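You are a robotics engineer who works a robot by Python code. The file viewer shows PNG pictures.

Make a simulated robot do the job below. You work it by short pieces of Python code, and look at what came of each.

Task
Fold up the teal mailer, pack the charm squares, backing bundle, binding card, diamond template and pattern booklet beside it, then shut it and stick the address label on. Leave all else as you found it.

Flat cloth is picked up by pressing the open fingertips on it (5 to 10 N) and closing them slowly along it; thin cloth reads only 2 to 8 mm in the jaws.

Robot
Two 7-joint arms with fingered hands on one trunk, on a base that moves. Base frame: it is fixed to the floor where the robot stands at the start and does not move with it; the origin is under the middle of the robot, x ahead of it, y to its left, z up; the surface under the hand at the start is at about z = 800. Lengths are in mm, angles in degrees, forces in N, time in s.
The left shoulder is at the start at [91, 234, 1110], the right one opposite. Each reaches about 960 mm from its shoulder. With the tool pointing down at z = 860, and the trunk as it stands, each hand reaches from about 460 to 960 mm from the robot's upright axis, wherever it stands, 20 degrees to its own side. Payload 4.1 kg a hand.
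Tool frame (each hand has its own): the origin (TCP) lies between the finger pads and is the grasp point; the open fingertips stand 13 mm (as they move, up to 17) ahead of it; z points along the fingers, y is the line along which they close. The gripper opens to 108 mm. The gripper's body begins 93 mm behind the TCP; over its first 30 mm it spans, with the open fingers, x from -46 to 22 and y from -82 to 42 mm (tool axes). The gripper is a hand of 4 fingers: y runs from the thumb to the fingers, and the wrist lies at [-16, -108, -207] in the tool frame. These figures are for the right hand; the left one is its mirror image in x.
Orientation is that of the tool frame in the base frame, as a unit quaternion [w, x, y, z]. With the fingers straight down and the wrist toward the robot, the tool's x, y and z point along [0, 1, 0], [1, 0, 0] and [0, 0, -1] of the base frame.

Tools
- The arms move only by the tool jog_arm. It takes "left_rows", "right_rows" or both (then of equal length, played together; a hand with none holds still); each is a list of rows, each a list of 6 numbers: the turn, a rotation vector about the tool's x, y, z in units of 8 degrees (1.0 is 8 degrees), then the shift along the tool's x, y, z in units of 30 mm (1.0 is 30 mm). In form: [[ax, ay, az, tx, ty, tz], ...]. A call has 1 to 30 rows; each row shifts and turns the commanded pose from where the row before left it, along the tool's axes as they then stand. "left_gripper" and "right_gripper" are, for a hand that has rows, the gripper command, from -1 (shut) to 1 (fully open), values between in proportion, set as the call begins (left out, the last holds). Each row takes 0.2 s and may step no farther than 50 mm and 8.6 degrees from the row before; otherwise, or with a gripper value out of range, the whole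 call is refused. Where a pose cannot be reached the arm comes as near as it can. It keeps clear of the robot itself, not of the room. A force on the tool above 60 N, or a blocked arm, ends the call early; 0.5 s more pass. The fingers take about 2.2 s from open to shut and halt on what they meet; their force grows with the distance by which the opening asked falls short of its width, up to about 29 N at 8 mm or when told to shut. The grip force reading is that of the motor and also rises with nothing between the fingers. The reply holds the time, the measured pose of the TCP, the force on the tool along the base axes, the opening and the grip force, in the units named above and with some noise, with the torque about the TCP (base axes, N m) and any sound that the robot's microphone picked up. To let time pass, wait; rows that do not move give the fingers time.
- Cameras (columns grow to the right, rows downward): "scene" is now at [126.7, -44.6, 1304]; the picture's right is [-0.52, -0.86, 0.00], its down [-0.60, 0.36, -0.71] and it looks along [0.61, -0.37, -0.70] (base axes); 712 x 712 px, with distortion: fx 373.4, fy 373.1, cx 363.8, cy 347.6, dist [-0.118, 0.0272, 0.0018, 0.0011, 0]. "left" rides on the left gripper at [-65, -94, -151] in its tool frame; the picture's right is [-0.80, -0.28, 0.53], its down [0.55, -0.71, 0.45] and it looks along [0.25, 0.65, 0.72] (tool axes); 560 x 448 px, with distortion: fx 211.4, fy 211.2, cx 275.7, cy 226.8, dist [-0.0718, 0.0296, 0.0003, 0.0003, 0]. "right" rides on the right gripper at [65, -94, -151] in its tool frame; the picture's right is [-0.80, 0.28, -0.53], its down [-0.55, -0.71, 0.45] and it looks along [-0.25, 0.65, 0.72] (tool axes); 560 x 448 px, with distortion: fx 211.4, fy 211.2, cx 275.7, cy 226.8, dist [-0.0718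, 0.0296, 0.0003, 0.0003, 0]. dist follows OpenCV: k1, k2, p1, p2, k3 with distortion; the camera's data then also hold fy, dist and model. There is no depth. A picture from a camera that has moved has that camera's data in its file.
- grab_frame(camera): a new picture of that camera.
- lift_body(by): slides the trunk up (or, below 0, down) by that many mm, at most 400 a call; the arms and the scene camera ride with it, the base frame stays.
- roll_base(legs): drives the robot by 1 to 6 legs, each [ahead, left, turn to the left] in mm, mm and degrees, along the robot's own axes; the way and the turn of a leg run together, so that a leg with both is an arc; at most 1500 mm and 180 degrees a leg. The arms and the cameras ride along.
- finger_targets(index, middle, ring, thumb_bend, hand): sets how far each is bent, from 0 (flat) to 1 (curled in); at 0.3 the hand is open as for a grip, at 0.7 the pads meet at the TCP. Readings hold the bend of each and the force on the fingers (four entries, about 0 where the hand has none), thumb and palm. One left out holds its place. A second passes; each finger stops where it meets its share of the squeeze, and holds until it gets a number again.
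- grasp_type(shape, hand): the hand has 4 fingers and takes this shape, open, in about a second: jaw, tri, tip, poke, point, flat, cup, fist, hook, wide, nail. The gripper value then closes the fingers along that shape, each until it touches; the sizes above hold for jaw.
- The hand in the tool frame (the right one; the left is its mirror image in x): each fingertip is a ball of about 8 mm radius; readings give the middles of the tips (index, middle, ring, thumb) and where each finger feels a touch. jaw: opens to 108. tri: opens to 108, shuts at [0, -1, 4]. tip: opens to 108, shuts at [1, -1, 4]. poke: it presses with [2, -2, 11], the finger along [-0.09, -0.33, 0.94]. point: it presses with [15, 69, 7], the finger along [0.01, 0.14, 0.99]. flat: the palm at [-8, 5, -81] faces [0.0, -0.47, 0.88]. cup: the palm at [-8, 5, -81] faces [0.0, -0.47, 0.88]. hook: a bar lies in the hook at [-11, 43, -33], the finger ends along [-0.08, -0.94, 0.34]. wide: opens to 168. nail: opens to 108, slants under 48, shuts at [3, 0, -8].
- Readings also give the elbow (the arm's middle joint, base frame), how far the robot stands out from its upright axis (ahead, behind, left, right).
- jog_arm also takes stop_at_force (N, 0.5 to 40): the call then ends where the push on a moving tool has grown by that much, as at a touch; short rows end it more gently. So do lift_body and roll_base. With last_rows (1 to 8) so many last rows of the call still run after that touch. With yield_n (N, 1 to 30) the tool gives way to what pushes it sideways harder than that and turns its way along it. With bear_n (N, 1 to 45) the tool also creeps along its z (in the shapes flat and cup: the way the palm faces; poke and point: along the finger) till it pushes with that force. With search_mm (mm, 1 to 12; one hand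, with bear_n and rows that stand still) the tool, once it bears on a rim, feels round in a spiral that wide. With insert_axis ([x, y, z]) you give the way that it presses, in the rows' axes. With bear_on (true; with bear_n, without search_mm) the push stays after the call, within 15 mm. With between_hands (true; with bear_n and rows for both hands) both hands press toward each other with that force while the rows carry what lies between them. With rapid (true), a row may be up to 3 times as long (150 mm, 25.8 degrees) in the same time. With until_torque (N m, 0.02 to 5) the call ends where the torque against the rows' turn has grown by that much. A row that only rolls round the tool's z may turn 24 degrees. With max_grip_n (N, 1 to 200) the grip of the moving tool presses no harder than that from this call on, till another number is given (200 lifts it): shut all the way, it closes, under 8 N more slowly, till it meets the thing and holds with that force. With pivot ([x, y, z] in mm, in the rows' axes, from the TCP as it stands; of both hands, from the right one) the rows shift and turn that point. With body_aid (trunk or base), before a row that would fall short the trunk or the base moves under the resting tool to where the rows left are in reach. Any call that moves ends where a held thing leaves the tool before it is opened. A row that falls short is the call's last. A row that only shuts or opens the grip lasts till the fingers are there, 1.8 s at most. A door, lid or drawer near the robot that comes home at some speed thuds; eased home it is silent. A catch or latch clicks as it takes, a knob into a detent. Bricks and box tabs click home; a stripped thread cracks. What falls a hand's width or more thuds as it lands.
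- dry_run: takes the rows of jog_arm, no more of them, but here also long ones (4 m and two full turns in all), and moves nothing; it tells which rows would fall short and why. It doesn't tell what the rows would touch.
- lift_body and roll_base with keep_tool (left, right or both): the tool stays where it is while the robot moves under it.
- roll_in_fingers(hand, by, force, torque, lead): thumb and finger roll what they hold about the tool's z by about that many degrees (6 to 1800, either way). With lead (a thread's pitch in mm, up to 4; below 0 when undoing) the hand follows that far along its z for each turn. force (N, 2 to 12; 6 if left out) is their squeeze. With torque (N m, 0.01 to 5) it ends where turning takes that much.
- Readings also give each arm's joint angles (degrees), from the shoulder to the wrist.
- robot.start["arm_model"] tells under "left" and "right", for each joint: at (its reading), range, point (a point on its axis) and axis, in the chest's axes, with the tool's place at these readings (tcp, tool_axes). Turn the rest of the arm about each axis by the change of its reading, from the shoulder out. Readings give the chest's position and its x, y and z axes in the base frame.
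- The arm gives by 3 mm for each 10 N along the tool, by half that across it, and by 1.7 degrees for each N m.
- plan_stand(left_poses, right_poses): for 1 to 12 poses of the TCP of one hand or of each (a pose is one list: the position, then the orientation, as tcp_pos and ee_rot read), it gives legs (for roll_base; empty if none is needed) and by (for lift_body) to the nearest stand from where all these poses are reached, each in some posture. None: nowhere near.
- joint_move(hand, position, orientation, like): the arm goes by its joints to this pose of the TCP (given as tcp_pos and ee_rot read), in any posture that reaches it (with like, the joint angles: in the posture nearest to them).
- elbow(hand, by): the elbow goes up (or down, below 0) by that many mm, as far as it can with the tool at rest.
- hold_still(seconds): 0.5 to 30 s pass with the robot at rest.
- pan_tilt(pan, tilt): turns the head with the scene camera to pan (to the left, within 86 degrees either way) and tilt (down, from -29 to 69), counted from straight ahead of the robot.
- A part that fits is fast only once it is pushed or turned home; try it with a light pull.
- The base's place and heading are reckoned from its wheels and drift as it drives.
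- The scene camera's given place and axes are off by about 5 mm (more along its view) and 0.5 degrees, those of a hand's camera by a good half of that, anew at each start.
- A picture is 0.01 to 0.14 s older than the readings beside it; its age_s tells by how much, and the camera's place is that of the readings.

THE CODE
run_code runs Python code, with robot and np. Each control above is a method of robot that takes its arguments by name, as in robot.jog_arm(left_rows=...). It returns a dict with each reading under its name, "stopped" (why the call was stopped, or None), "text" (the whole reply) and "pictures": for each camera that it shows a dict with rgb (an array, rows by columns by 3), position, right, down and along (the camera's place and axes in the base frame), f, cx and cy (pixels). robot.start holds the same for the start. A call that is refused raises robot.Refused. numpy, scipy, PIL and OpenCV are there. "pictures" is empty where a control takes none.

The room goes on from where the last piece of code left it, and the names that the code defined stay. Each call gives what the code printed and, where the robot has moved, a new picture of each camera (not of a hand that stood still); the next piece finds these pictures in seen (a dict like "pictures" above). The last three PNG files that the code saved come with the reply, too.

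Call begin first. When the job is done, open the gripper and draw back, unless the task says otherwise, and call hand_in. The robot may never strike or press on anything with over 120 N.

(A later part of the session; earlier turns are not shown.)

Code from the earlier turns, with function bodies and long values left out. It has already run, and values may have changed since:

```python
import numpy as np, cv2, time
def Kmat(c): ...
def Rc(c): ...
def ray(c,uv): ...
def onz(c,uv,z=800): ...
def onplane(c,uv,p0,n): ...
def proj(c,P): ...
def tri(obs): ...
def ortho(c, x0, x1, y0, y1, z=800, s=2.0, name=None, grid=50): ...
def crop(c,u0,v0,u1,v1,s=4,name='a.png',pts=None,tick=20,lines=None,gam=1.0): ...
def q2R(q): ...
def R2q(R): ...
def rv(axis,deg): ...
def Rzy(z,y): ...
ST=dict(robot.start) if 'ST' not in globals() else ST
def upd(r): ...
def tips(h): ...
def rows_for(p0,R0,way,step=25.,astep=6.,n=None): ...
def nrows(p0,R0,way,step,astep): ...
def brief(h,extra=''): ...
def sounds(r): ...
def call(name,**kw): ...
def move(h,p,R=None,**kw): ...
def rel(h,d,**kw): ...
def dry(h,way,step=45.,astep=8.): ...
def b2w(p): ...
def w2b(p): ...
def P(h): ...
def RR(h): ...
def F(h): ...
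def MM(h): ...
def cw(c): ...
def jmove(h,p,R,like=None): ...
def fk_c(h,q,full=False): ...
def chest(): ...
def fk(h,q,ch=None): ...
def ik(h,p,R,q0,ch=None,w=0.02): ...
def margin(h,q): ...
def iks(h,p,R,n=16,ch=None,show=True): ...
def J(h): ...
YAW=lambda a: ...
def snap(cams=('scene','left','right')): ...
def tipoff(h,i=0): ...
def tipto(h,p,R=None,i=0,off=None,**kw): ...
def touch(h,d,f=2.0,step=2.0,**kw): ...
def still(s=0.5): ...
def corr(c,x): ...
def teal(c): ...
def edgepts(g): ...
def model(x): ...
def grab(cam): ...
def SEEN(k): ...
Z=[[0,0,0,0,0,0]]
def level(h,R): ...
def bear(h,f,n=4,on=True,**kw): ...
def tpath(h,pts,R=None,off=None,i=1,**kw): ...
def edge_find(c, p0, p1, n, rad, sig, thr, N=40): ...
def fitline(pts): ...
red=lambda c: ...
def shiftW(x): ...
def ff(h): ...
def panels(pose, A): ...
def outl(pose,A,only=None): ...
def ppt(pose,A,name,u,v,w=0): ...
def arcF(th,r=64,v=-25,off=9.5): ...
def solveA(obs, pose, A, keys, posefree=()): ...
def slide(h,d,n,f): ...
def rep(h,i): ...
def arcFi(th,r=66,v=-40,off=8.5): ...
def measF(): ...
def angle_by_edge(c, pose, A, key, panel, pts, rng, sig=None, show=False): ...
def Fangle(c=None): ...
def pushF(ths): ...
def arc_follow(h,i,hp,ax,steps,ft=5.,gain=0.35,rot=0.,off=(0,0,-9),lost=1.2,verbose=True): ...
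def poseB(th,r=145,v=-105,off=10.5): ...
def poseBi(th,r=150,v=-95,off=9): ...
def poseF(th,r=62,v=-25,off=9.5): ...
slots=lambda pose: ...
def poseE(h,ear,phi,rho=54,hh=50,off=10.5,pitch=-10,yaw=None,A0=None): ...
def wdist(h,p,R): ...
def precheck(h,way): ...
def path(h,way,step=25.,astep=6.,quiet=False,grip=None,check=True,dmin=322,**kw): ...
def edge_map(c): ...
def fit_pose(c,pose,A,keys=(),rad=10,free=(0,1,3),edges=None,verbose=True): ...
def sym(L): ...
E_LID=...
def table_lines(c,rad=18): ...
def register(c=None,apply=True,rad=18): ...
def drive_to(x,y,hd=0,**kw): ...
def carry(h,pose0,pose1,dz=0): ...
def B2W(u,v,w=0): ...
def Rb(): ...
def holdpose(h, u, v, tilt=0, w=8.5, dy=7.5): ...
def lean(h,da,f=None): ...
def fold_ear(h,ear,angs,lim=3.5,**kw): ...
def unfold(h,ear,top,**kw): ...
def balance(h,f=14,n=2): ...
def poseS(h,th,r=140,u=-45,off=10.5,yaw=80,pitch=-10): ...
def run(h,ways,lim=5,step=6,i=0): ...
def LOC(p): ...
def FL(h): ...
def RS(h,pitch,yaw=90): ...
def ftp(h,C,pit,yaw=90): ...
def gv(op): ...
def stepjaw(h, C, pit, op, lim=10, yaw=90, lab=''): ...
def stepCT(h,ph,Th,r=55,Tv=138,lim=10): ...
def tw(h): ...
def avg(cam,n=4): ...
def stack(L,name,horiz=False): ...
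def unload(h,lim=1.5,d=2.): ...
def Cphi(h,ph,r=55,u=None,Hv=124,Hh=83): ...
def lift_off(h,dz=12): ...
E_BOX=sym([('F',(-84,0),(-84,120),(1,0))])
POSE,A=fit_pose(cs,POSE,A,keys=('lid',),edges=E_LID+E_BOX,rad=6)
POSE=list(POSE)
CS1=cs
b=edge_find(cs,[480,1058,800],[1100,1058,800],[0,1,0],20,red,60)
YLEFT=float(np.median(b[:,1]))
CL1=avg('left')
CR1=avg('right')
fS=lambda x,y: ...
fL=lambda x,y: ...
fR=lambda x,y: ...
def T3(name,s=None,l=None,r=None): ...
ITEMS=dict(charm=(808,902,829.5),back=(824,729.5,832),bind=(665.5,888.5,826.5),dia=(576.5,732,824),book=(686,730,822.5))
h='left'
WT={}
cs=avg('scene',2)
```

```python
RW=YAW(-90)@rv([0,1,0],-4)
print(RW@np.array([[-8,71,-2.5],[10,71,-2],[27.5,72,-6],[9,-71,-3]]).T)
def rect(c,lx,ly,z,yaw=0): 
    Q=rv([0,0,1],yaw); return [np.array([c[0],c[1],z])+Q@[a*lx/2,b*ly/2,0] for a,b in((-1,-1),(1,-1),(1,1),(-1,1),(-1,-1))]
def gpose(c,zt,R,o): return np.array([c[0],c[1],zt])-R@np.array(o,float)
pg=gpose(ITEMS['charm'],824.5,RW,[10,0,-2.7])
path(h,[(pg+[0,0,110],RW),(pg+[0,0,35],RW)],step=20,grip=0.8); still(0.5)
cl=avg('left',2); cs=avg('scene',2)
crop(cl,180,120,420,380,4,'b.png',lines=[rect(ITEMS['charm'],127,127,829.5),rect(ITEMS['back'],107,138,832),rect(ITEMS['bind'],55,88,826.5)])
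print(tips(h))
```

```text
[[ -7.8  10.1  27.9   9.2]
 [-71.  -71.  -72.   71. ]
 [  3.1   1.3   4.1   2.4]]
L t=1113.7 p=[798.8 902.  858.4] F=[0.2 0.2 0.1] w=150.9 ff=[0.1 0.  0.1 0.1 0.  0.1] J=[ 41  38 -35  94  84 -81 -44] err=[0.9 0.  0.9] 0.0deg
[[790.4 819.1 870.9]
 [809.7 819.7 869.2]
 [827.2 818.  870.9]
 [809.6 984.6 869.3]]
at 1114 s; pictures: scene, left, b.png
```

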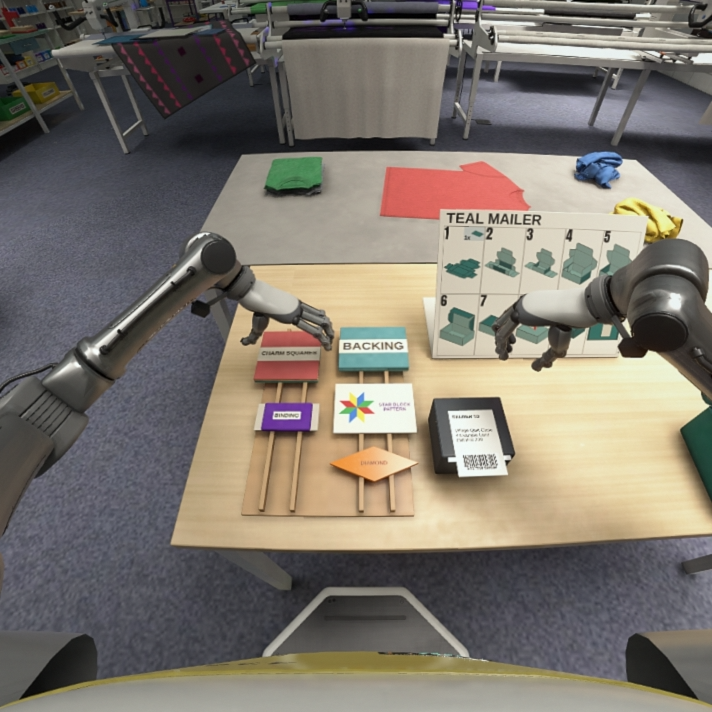

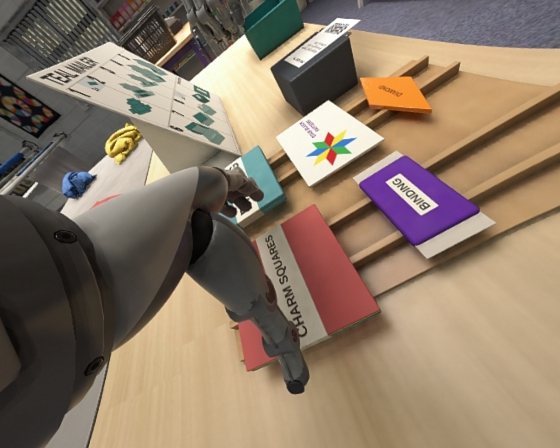

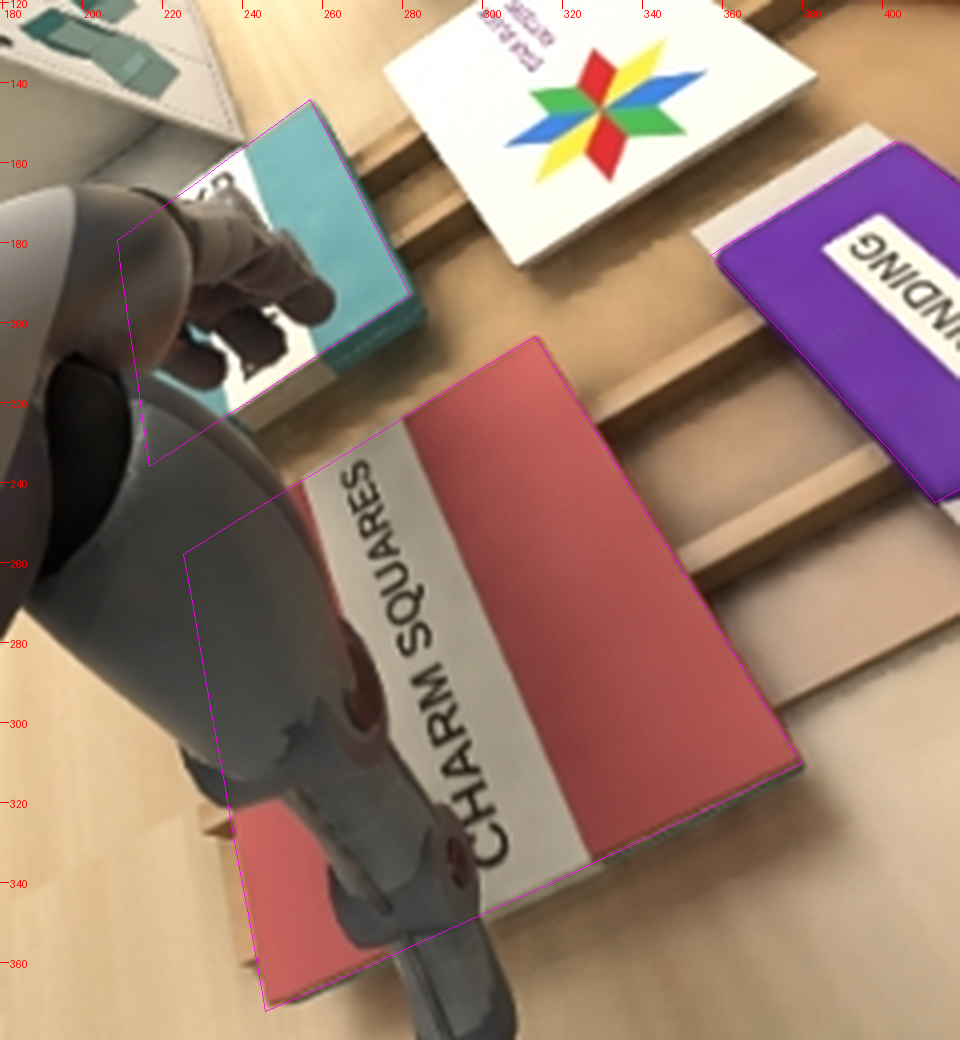

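```python
path(h,[(pg,RW)],step=6,stop_at_force=4,grip=0.68); still(0.5); print(tips(h))
r=call('jog_arm',left_rows=Z*4,left_gripper=-1,max_grip_n=7); still(1.0); brief(h); print(tips(h),tw(h))
r=call('jog_arm',left_rows=Z*4,left_gripper=-1,max_grip_n=15); still(0.5); brief(h); print(tips(h),tw(h))
rel(h,[0,0,15],step=3); r=still(1.0); brief(h); print(ST['left_mean force'],tw(h))
cl=avg('left',2); crop(cl,180,120,420,380,4,'b.png'); cr=avg('right',2); crop(cr,180,50,340,210,6,'c.png')
```

```text
L t=1116.0 p=[798.5 901.8 821.9] F=[ 0.2 -0.5 -0.6] w=138.4 ff=[0.  0.  0.  0.1 0.  0. ] J=[ 40  36 -36  92  83 -79 -47] err=[ 0.7 -0.2 -0.6] 0.0deg
[[789.7 825.5 829.7]
 [808.9 824.3 827.5]
 [825.8 824.6 830.1]
 [807.3 979.4 825.5]]
L t=1119.2 p=[798.4 903.1 822. ] F=[0.4 0.3 2.8] w=123.8 ff=[4.8 2.5 2.4 0.  9.6 0. ] J=[ 40  36 -36  92  83 -79 -47] 
[[790.2 832.5 823.8]
 [808.2 834.2 821.8]
 [825.9 833.7 823. ]
 [806.7 972.6 823.6]] [[-9.3, 63.3, -8.4], [9.8, 63.2, -0.5], [27.2, 62.6, -5.2], [8.6, -64.4, -10.7]]
L t=1121.0 p=[798.4 903.2 822. ] F=[ 0.8 -0.1  2.3] w=123.5 ff=[ 9.4  4.7  2.9  0.  17.4  0.1] J=[ 40  36 -36  92  83 -79 -47] 
[[789.9 834.1 823.6]
 [808.2 834.3 821.8]
 [825.8 833.8 823. ]
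 [806.6 972.7 823.6]] [[-9.3, 63.4, -8.8], [10.1, 63.7, 0.3], [26.7, 63.0, -5.0], [7.8, -63.7, -9.2]]
L t=1122.5 p=[797.7 902.3 837.2] F=[-0.5  0.  -0.6] w=123.4 ff=[ 8.7  4.8  2.6  0.  16.4  0.1] J=[ 40  37 -36  93  83 -80 -45] err=[-0.7 -0.9  0.2] 0.0deg
L t=1123.5 p=[797.6 902.2 837.1] F=[-0.7  0.3 -0.9] w=123.4 ff=[10.1  5.4  3.4  0.1 19.2  0. ] J=[ 40  37 -36  93  83 -80 -45] 
[-0.08, 0.02, -0.95] [[-9.0, 63.0, -8.9], [10.8, 63.1, 0.1], [26.8, 64.2, -4.0], [7.7, -62.5, -8.8]]
at 1123 s; pictures: scene, left, b.png, c.png
```

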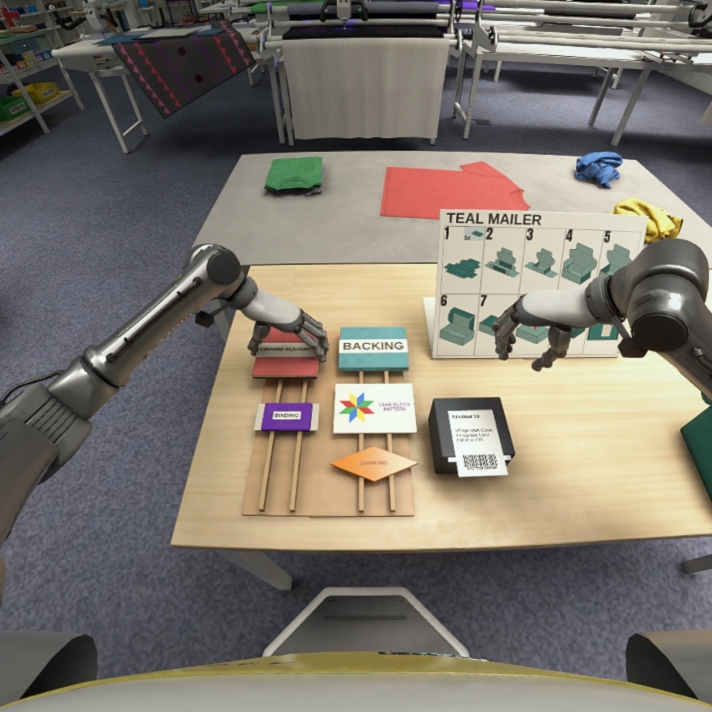

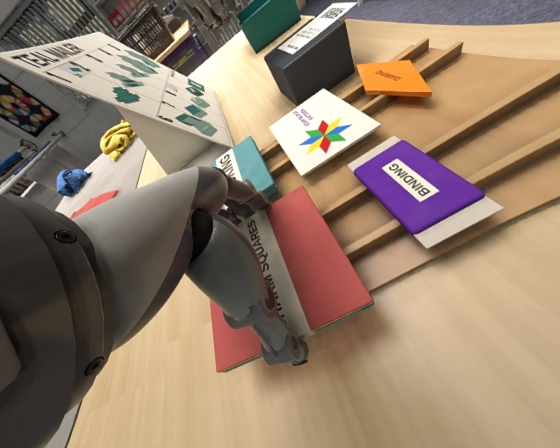

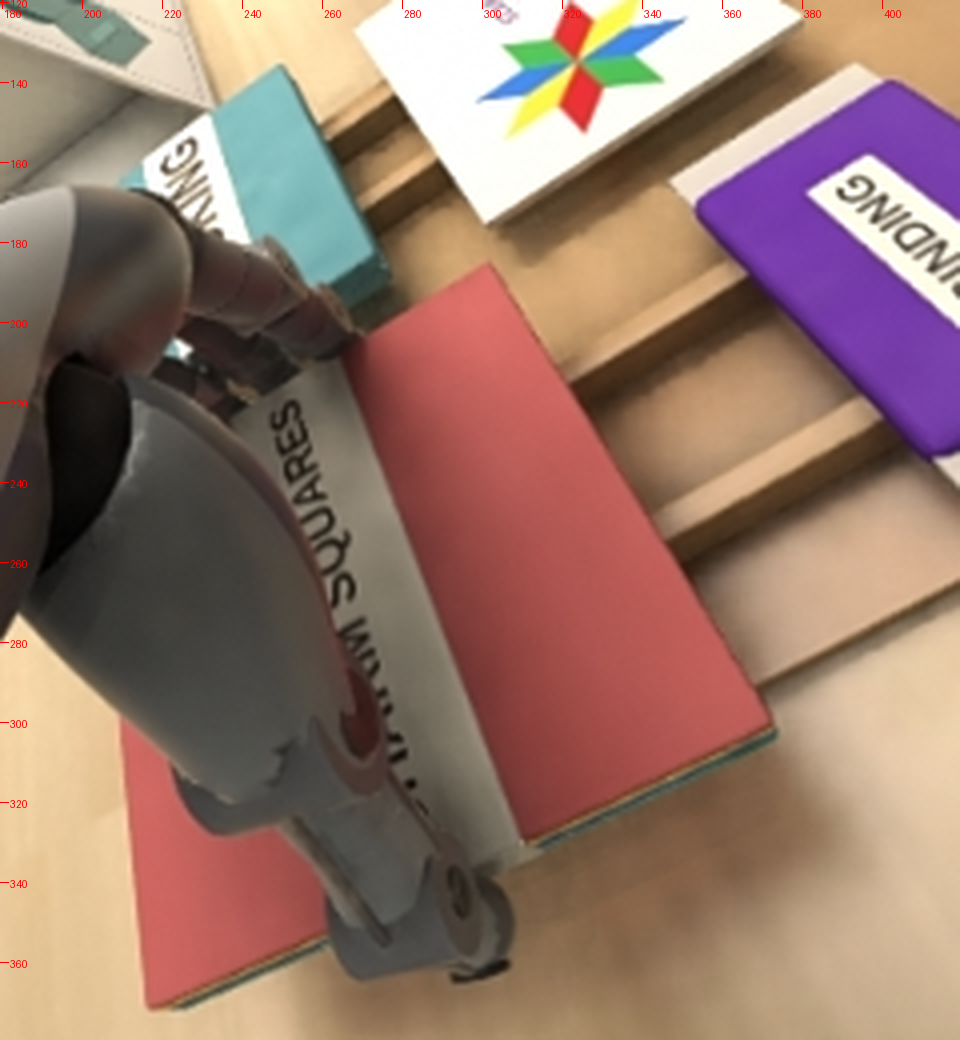

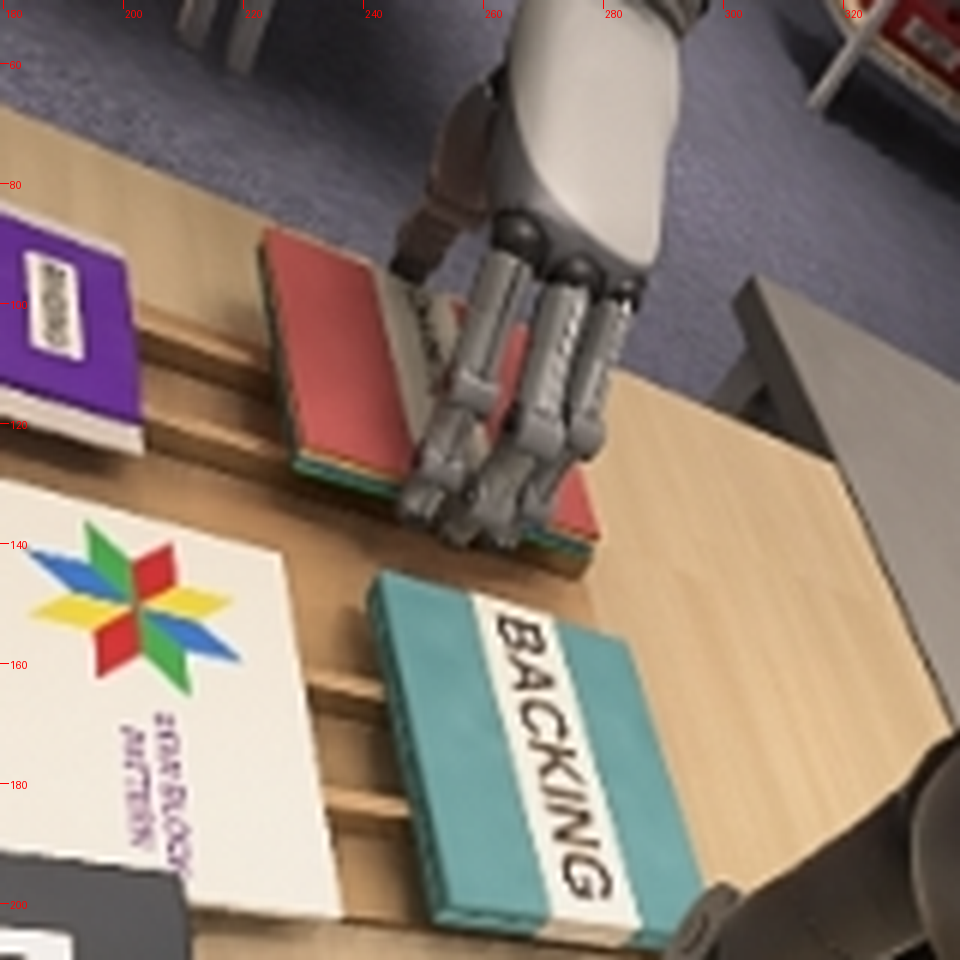

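```python
rel(h,[0,0,40],step=10); rel(h,[-60,0,60],step=15); print(tw(h))
drive_to(-70,750); drive_to(-70,-100); brief(h); print(tw(h))
cs=avg('scene',2); register(cs); cs=avg('scene',2)
POSE,A=fit_pose(cs,POSE,A,keys=('lid',),edges=E_LID+E_BOX,rad=10); POSE=list(POSE)
crop(cs,160,170,500,440,3,'a.png',lines=outl(POSE,A,['F','lid','tuck','wL','wR','oL','oR']))
```

```text
L t=1124.8 p=[797.  902.1 875.9] F=[-0.5  0.2 -0.3] w=124.0 ff=[ 9.   5.3  3.4  0.1 17.8  0. ] J=[ 42  39 -34  96  85 -82 -42] err=[-0.6 -0.1 -1.2] 0.0deg
L t=1126.5 p=[736.7 903.5 936.8] F=[ 0.2  0.8 -0.6] w=123.2 ff=[ 8.7  5.4  4.3  0.  18.6  0.1] J=[ 39  45 -30 114  88 -84 -30] err=[-0.3  1.5  0.9] 0.0deg
[[-8.8, 62.3, -9.2], [10.4, 62.8, 0.0], [27.2, 62.8, -4.9], [8.4, -63.3, -9.8]]
robot at [-69.4 750.3] 0.5
robot at [-78.4 -88. ] 0.7
L t=1134.1 p=[475.2  67.9 936.1] F=[ 0.2 -0.5 -0.7] w=123.3 ff=[ 8.5  4.6  4.4  0.  18.   0.1] J=[ 39  45 -30 113  88 -84 -30] 
[[-9.4, 62.2, -8.5], [10.2, 63.2, 1.2], [27.2, 62.9, -5.1], [8.3, -63.9, -10.2]]
register 46 38 [1.76, -6.68, -0.68] med 0.62
fit [539.3  14.9 802.   -6. ] {'lid': -1.5} 64 / 98 med 0.14
at 1134 s; pictures: scene, right, left, a.png
```

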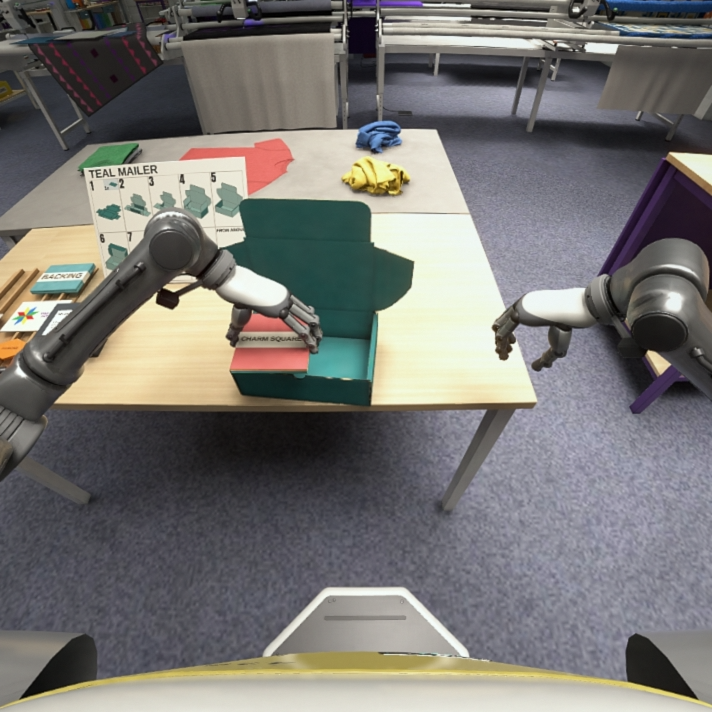

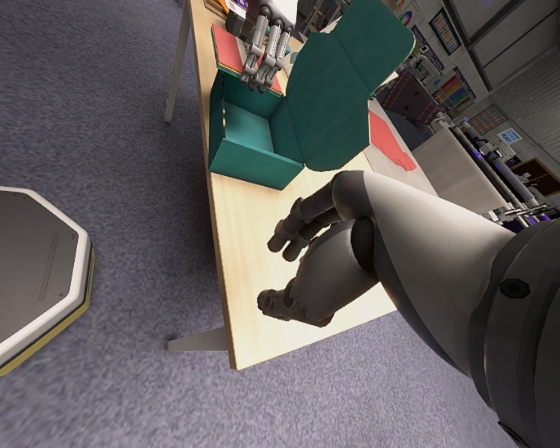

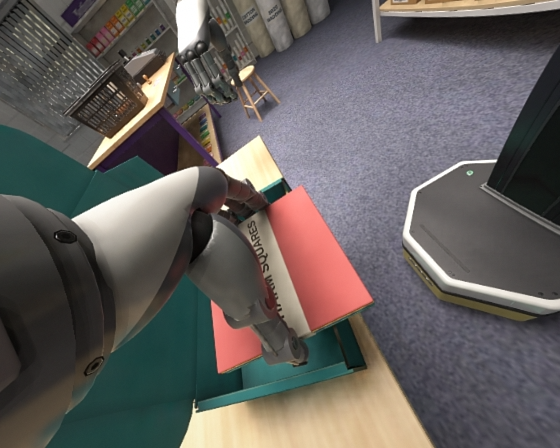

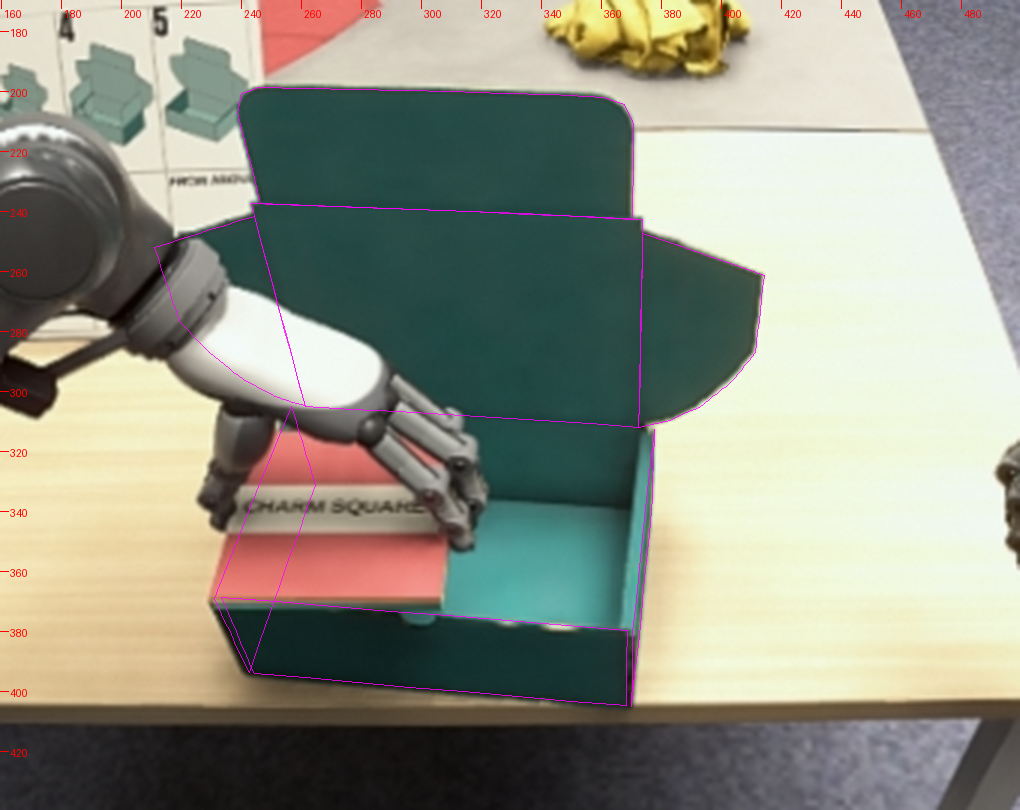

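```python
def table_lines(c,rad=18):
    a=edge_find(c,[446,-420,800],[446,1000,800],[-1,0,0],rad,red,60,90)
    b=edge_find(c,[480,-443.7,800],[1100,-443.7,800],[0,-1,0],rad+5,red,60) if c['position'][1]<350 else edge_find(c,[480,YLEFT,800],[1100,YLEFT,800],[0,1,0],rad+5,red,60)
    return a,b
register(avg('scene',2)); 
def refit(rad=10,keys=('lid',)):
    global POSE,A
    cs=avg('scene',2); POSE,A=fit_pose(cs,POSE,A,keys=keys,edges=E_LID+E_BOX,rad=rad); POSE=list(POSE); return cs
cs=refit()
def placepose(u,v,w,Rw,o): 
    R=Rb()@Rw; return B2W(u,v,w)-R@np.array(o,float),R
p,R=placepose(2,0,6,RW,[10,0,-2.7])
path(h,[(p+[0,0,128],R),(p+[0,0,95],R)],step=12,astep=3,stop_at_force=4)
cl=avg('left',2); crop(cl,140,120,440,440,3,'b.png',lines=outl(POSE,A,['F','B','oL','oR']))
```

```text
register 46 34 [0.08, -9.93, -0.04] med 0.29
fit [539.4   4.9 802.   -6.1] {'lid': -1.4} 64 / 98 med 0.14
L t=1138.8 p=[531.9   5.9 901.1] F=[ 0.5  0.7 -0.9] w=123.4 ff=[ 8.6  4.6  4.4  0.  17.7  0. ] J=[ 46  36 -36  97  86 -84 -41] err=[0.7 0.1 0.1] 0.2deg
at 1139 s; pictures: scene, left, b.png
```

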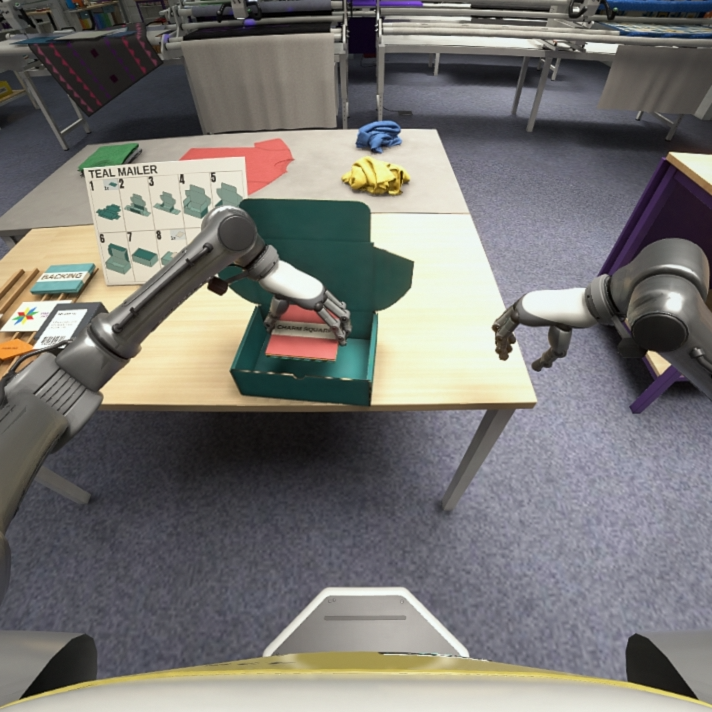

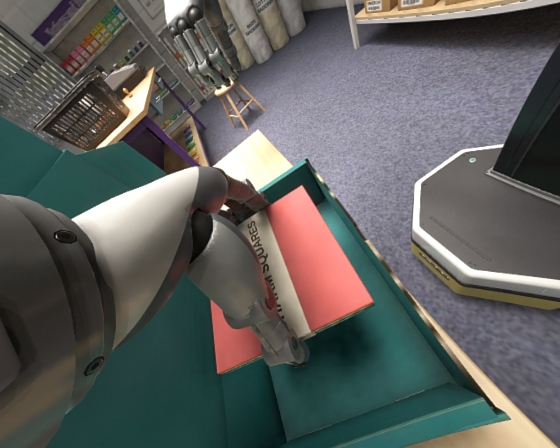

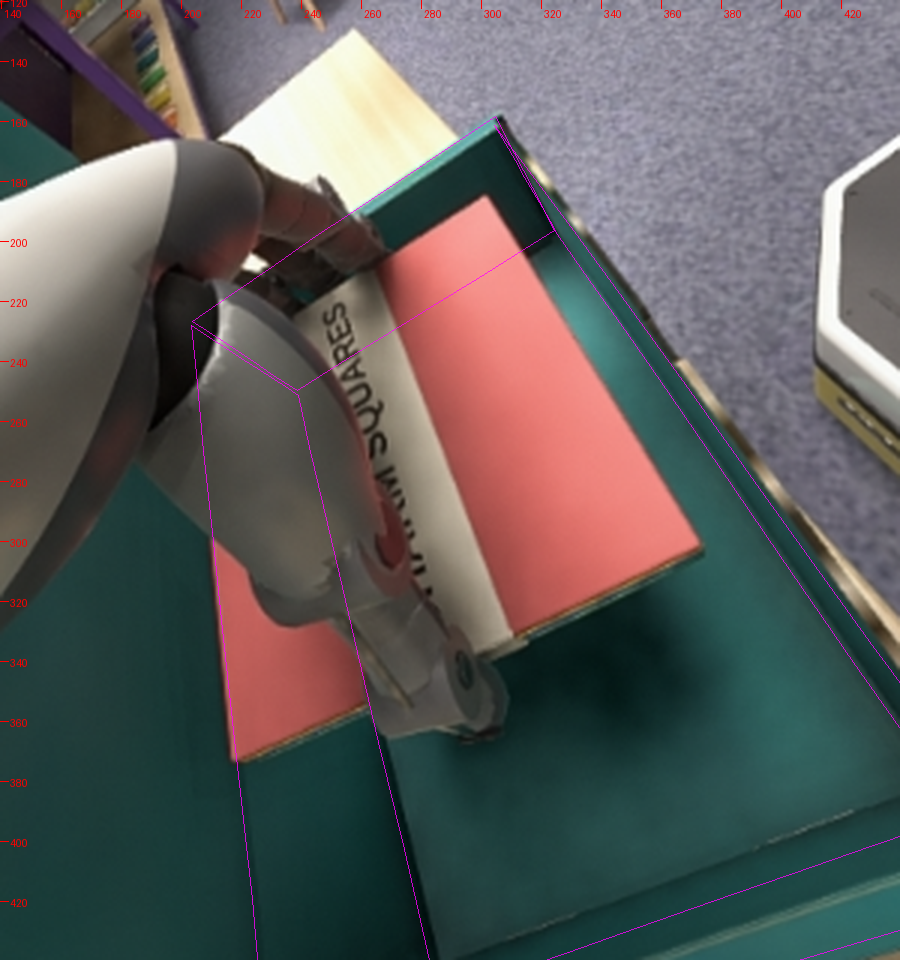

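```python
path(h,[(p+[0,0,14],R)],step=10,stop_at_force=3)
touch(h,[0,0,-16],f=2.5,step=1.2); print(LOC(tips(h)))
call('jog_arm',left_rows=Z*5,left_gripper=0.7); still(0.5); brief(h)
rel(h,[0,0,20],step=5,check=False); path(h,[(p+[0,0,125],R),(p+[-60,50,135],RW)],step=20)
cs=refit(); crop(cs,200,280,420,420,4,'a.png')
```

```text
L t=1142.5 p=[532.    5.7 820.1] F=[ 0.3 -0.3 -1. ] w=123.2 ff=[ 8.2  4.9  6.2  0.  19.6  0. ] J=[ 42  33 -39  91  82 -80 -48] err=[ 0.7 -0.1  0.1] 0.2deg
   STOP: stopped in row 10 (left hand): the force on the tool changed by as much as was asked; the commanded pose now lies on the row's line, as far along as the tool got
L t=1145.0 p=[532.1   6.  813.8] F=[-0.3 -1.2  0. ] w=122.5 ff=[ 8.6  5.7  5.4  0.1 19.1  0. ] J=[ 42  32 -40  90  82 -79 -49] err=[0.1 0.3 9.7] 0.0deg
[[-15.8 -69.   12.4]
 [  3.9 -67.9  10.6]
 [ 19.6 -68.1  12.3]
 [  0.8  70.3  14.9]]
L t=1147.6 p=[532.1   6.2 813.8] F=[-0.4  0.3 -1.1] w=142.9 ff=[0. 0. 0. 0. 0. 0.] J=[ 42  32 -40  90  82 -79 -49] 
L t=1148.9 p=[531.5   4.7 833.3] F=[ 0.3  0.4 -0.1] w=142.9 ff=[0.  0.  0.  0.1 0.  0.1] J=[ 43  33 -39  92  83 -80 -47] err=[-0.7 -1.5 -0.5] 0.0deg
L t=1151.2 p=[472.6  57.4 941.6] F=[ 0.3 -0.1  0.4] w=142.9 ff=[0.1 0.1 0.1 0.1 0.1 0.1] J=[ 39  46 -30 115  89 -84 -29] err=[1.4 1.6 0.6] 0.4deg
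fit [539.7   5.  802.   -6.1] {'lid': -1.4} 65 / 98 med 0.14
at 1151 s; pictures: scene, left, a.png
```

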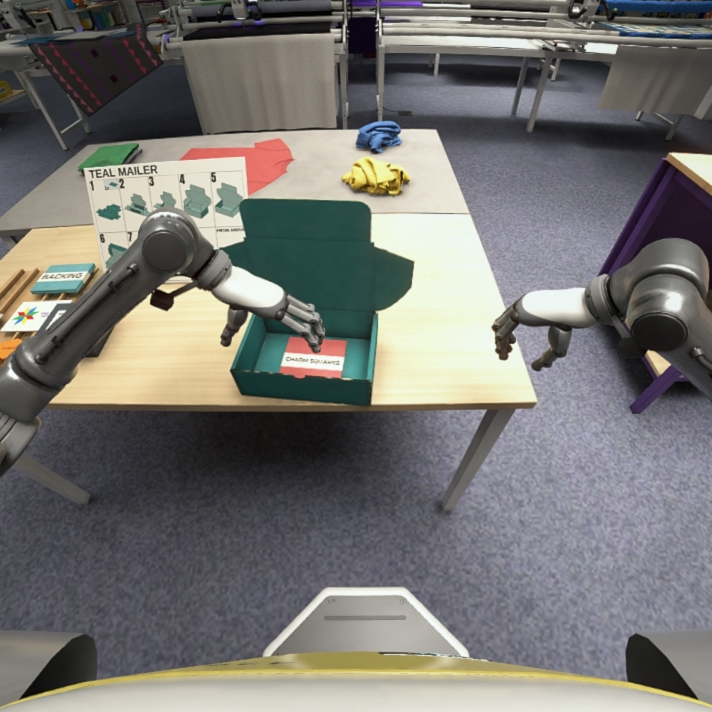

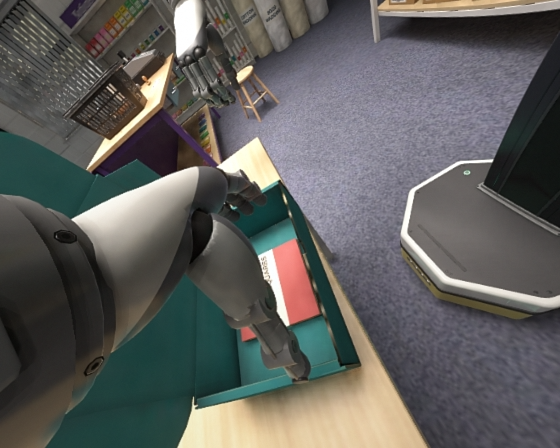

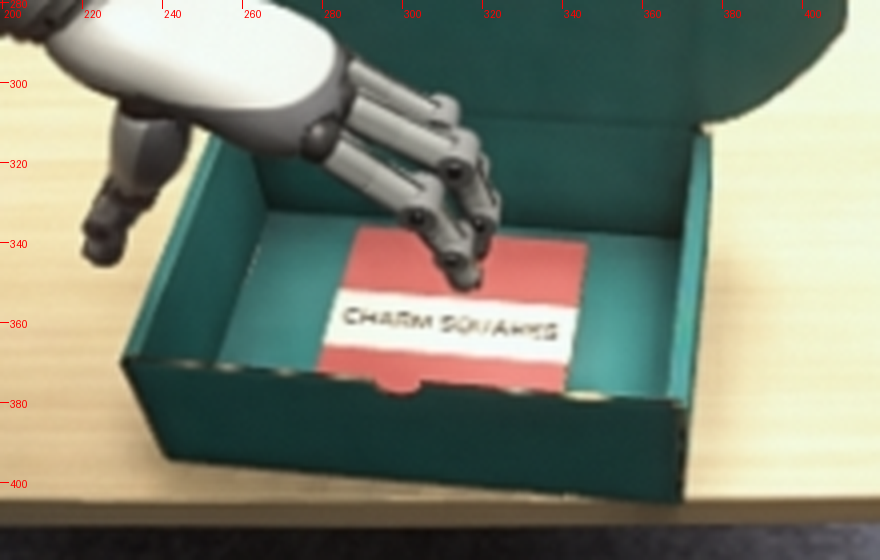

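```python
def to_rack(y,x=185):
    drive_to(-70,y); drive_to(x,y); register(avg('scene',2))
def to_box():
    rx,ry,_=ST['robot x, y, heading']; y=b2w([rx,ry,0])[1]
    drive_to(-70,y); drive_to(-70,-100); register(avg('scene',2),rad=22); return refit()
to_rack(600)
pg=gpose(ITEMS['back'],827.5,RW,[10,0,-5.5])
path(h,[(pg+[0,0,110],RW),(pg+[0,0,35],RW)],step=20,grip=0.88); still(0.5)
cl=avg('left',2)
crop(cl,180,120,420,400,4,'b.png',lines=[rect(ITEMS['back'],107,138,832),rect(ITEMS['book'],105,148,822.5)])
print(tips(h))
```

```text
robot at [-63.  609.1] -0.1
robot at [177.4 600.9] 0.4
register 52 36 [-6.02, -2.09, -0.48] med 0.15
L t=1160.0 p=[811.3 731.2 859.1] F=[-0.4  0.1  0. ] w=157.1 ff=[0. 0. 0. 0. 0. 0.] J=[ 45  35 -36  90  84 -80 -44] err=[-2.4  1.7  1.4] 0.3deg
[[802.7 644.5 874. ]
 [822.4 644.6 873. ]
 [838.9 644.3 875.1]
 [822.2 818.3 872.6]]
at 1161 s; pictures: scene, right, left, b.png
```

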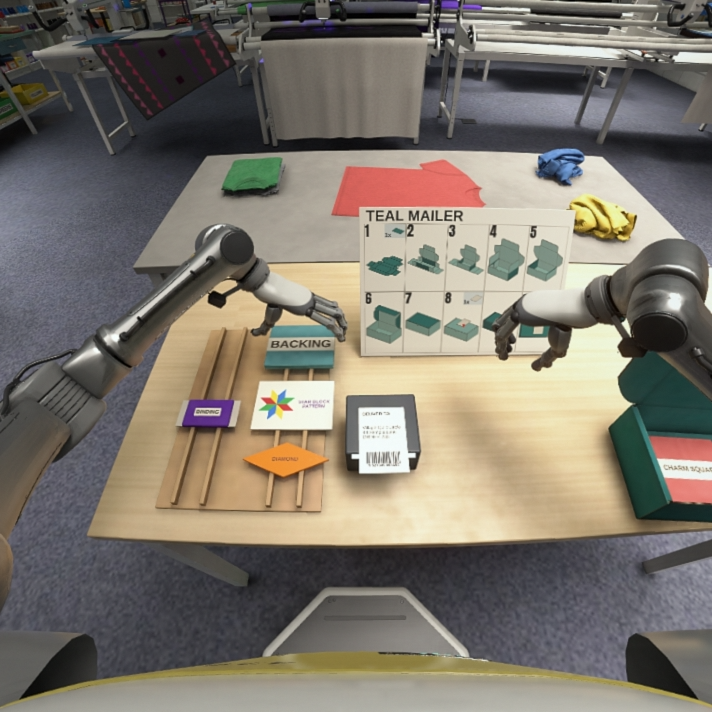

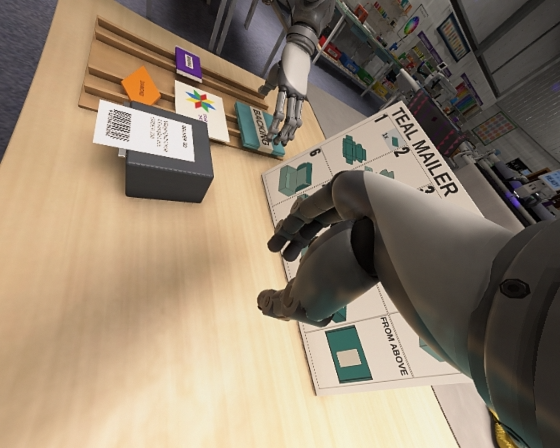

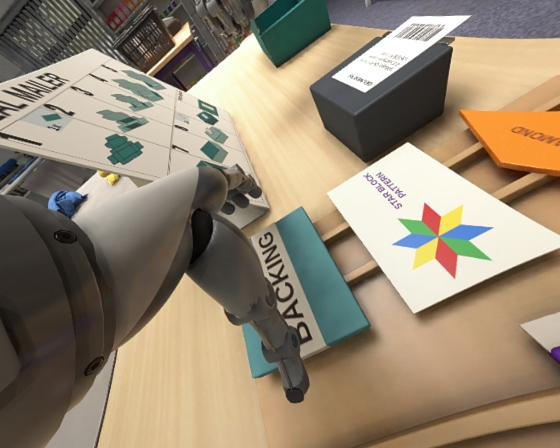

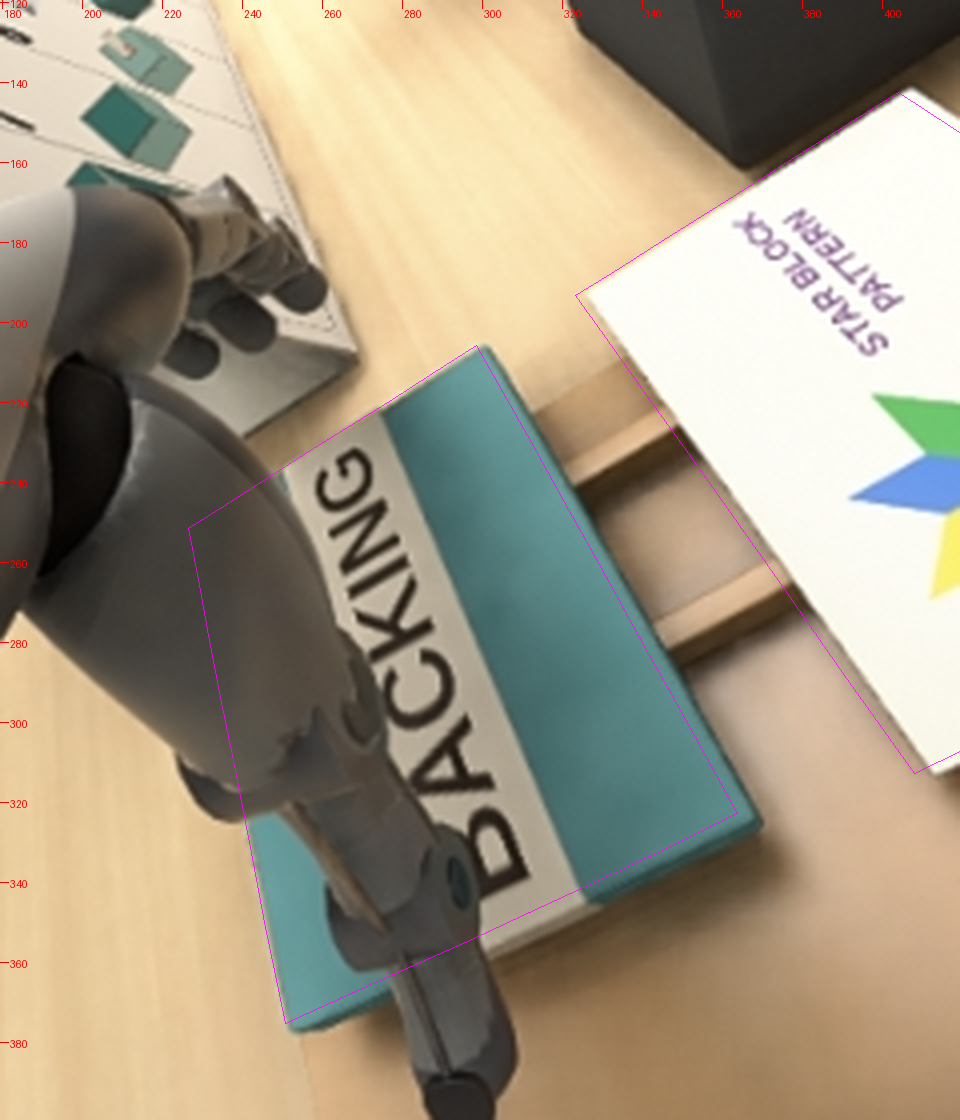

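```python
pg=gpose((821.5,730.5),827.5,RW,[10,0,-5.5])
def grip_at(pg,R,g0,g1=7,g2=15,dz=15):
    path(h,[(pg+[0,0,12],R),(pg,R)],step=6,stop_at_force=4,grip=g0); still(0.5); print(tips(h))
    r=call('jog_arm',left_rows=Z*4,left_gripper=-1,max_grip_n=g1); still(1.0); brief(h); print(tips(h),tw(h))
    r=call('jog_arm',left_rows=Z*4,left_gripper=-1,max_grip_n=g2); still(0.5); brief(h)
    rel(h,[0,0,dz],step=3); r=still(1.0); brief(h); print(ST['left_mean force'],tw(h))
grip_at(pg,RW,0.82,7,14)
cl=avg('left',2); crop(cl,180,120,420,400,4,'b.png'); cr=avg('right',2); crop(cr,210,60,330,180,8,'c.png')
```

```text
L t=1162.4 p=[811.3 729.6 823. ] F=[ 1.5  0.4 -0.4] w=152.2 ff=[0.  0.1 0.1 0.  0.5 0.1] J=[ 43  34 -38  87  82 -78 -47] err=[ 0.1 -0.9  0.3] 0.4deg
[[803.7 645.1 834.5]
 [822.4 644.7 834.4]
 [839.5 645.7 836.1]
 [822.2 813.7 835. ]]
L t=1165.8 p=[811.9 729.9 825.4] F=[ 0.  -1.7  3.2] w=140.9 ff=[3.5 1.2 0.5 0.  3.9 0. ] J=[ 43  34 -38  87  82 -78 -47] 
[[803.3 655.8 829.8]
 [822.6 656.4 826.9]
 [839.8 655.7 830.3]
 [822.3 813.2 837. ]] [[-9.6, 66.6, -9.7], [10.3, 67.7, -2.8], [27.8, 67.1, -8.4], [8.7, -72.7, -10.1]]
L t=1167.7 p=[812.  729.6 825.5] F=[ 0.2 -1.1  4.1] w=140.9 ff=[3.4 1.5 0.  0.  3.6 0. ] J=[ 43  34 -38  87  82 -78 -47] 
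   STOP: stopped in row 5 (left hand): the held thing left the tool; the commanded pose is now the measured one
L t=1169.5 p=[812.3 729.  838.9] F=[-1.1 -0.1  2.4] w=118.3 ff=[2.8 0.1 0.  0.  2.2 0. ] J=[ 44  34 -37  88  82 -79 -45] err=[ 0.3 -0.6 -1.6] 0.0deg
Traceback (most recent call last):
  File "code129", line 7, in <module>
    grip_at(pg,RW,0.82,7,14)
    ~~~~~~~^^^^^^^^^^^^^^^^^
  File "code129", line 6, in grip_at
    rel(h,[0,0,dz],step=3); r=still(1.0); brief(h); print(ST['left_mean force'],tw(h))
    ~~~^^^^^^^^^^^^^^^^^^^
RuntimeError: stopped: stopped in row 5 (left hand): the held thing left the tool; the commanded pose is now the measured one
at 1170 s; pictures: scene, left
```

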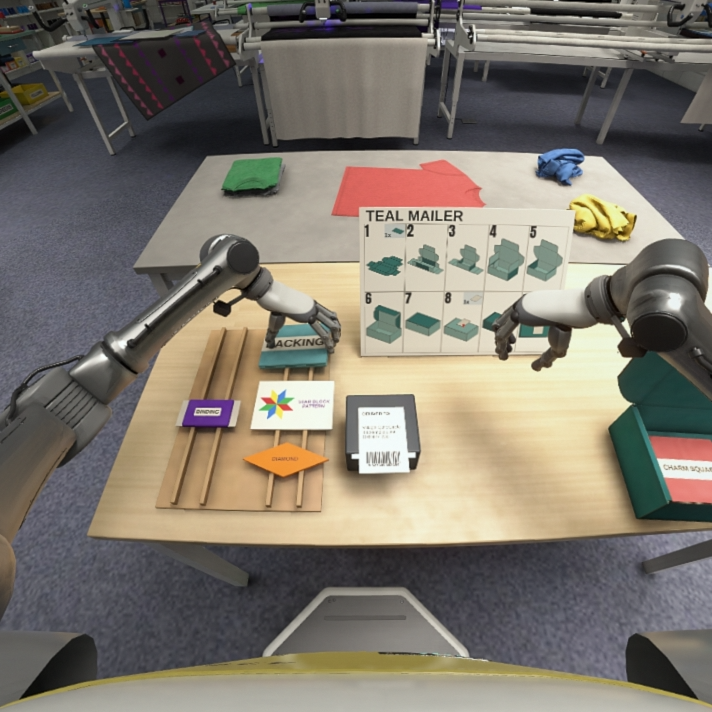

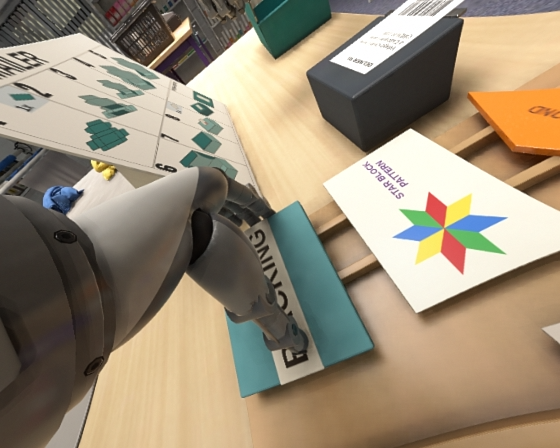

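```python
path(h,[(P(h)+[0,0,35],None)],step=6,grip=0.45,check=False); call('jog_arm',left_rows=Z*4,left_gripper=0.9); still(0.5); brief(h)
cl=avg('left',2); cs=avg('scene',2); cr=avg('right',2)
crop(cl,180,150,420,420,4,'b.png',tick=10); crop(cs,245,310,355,385,9,'a.png',tick=10); crop(cr,220,80,320,180,9,'c.png',tick=10)
```

```text
L t=1171.2 p=[813.  729.2 873.7] F=[-0.4 -0.8 -0.1] w=118.0 ff=[0.1 0.1 0.1 0.  0.  0. ] J=[ 45  36 -36  91  84 -81 -42] err=[ 0.7  0.2 -0.2] 0.0deg
L t=1173.7 p=[813.  729.2 873.7] F=[-0.   0.1 -0.1] w=159.4 ff=[0.  0.  0.1 0.  0.1 0.1] J=[ 45  36 -36  91  84 -81 -42]
at 1174 s; pictures: scene, left, b.png, a.png, c.png
```

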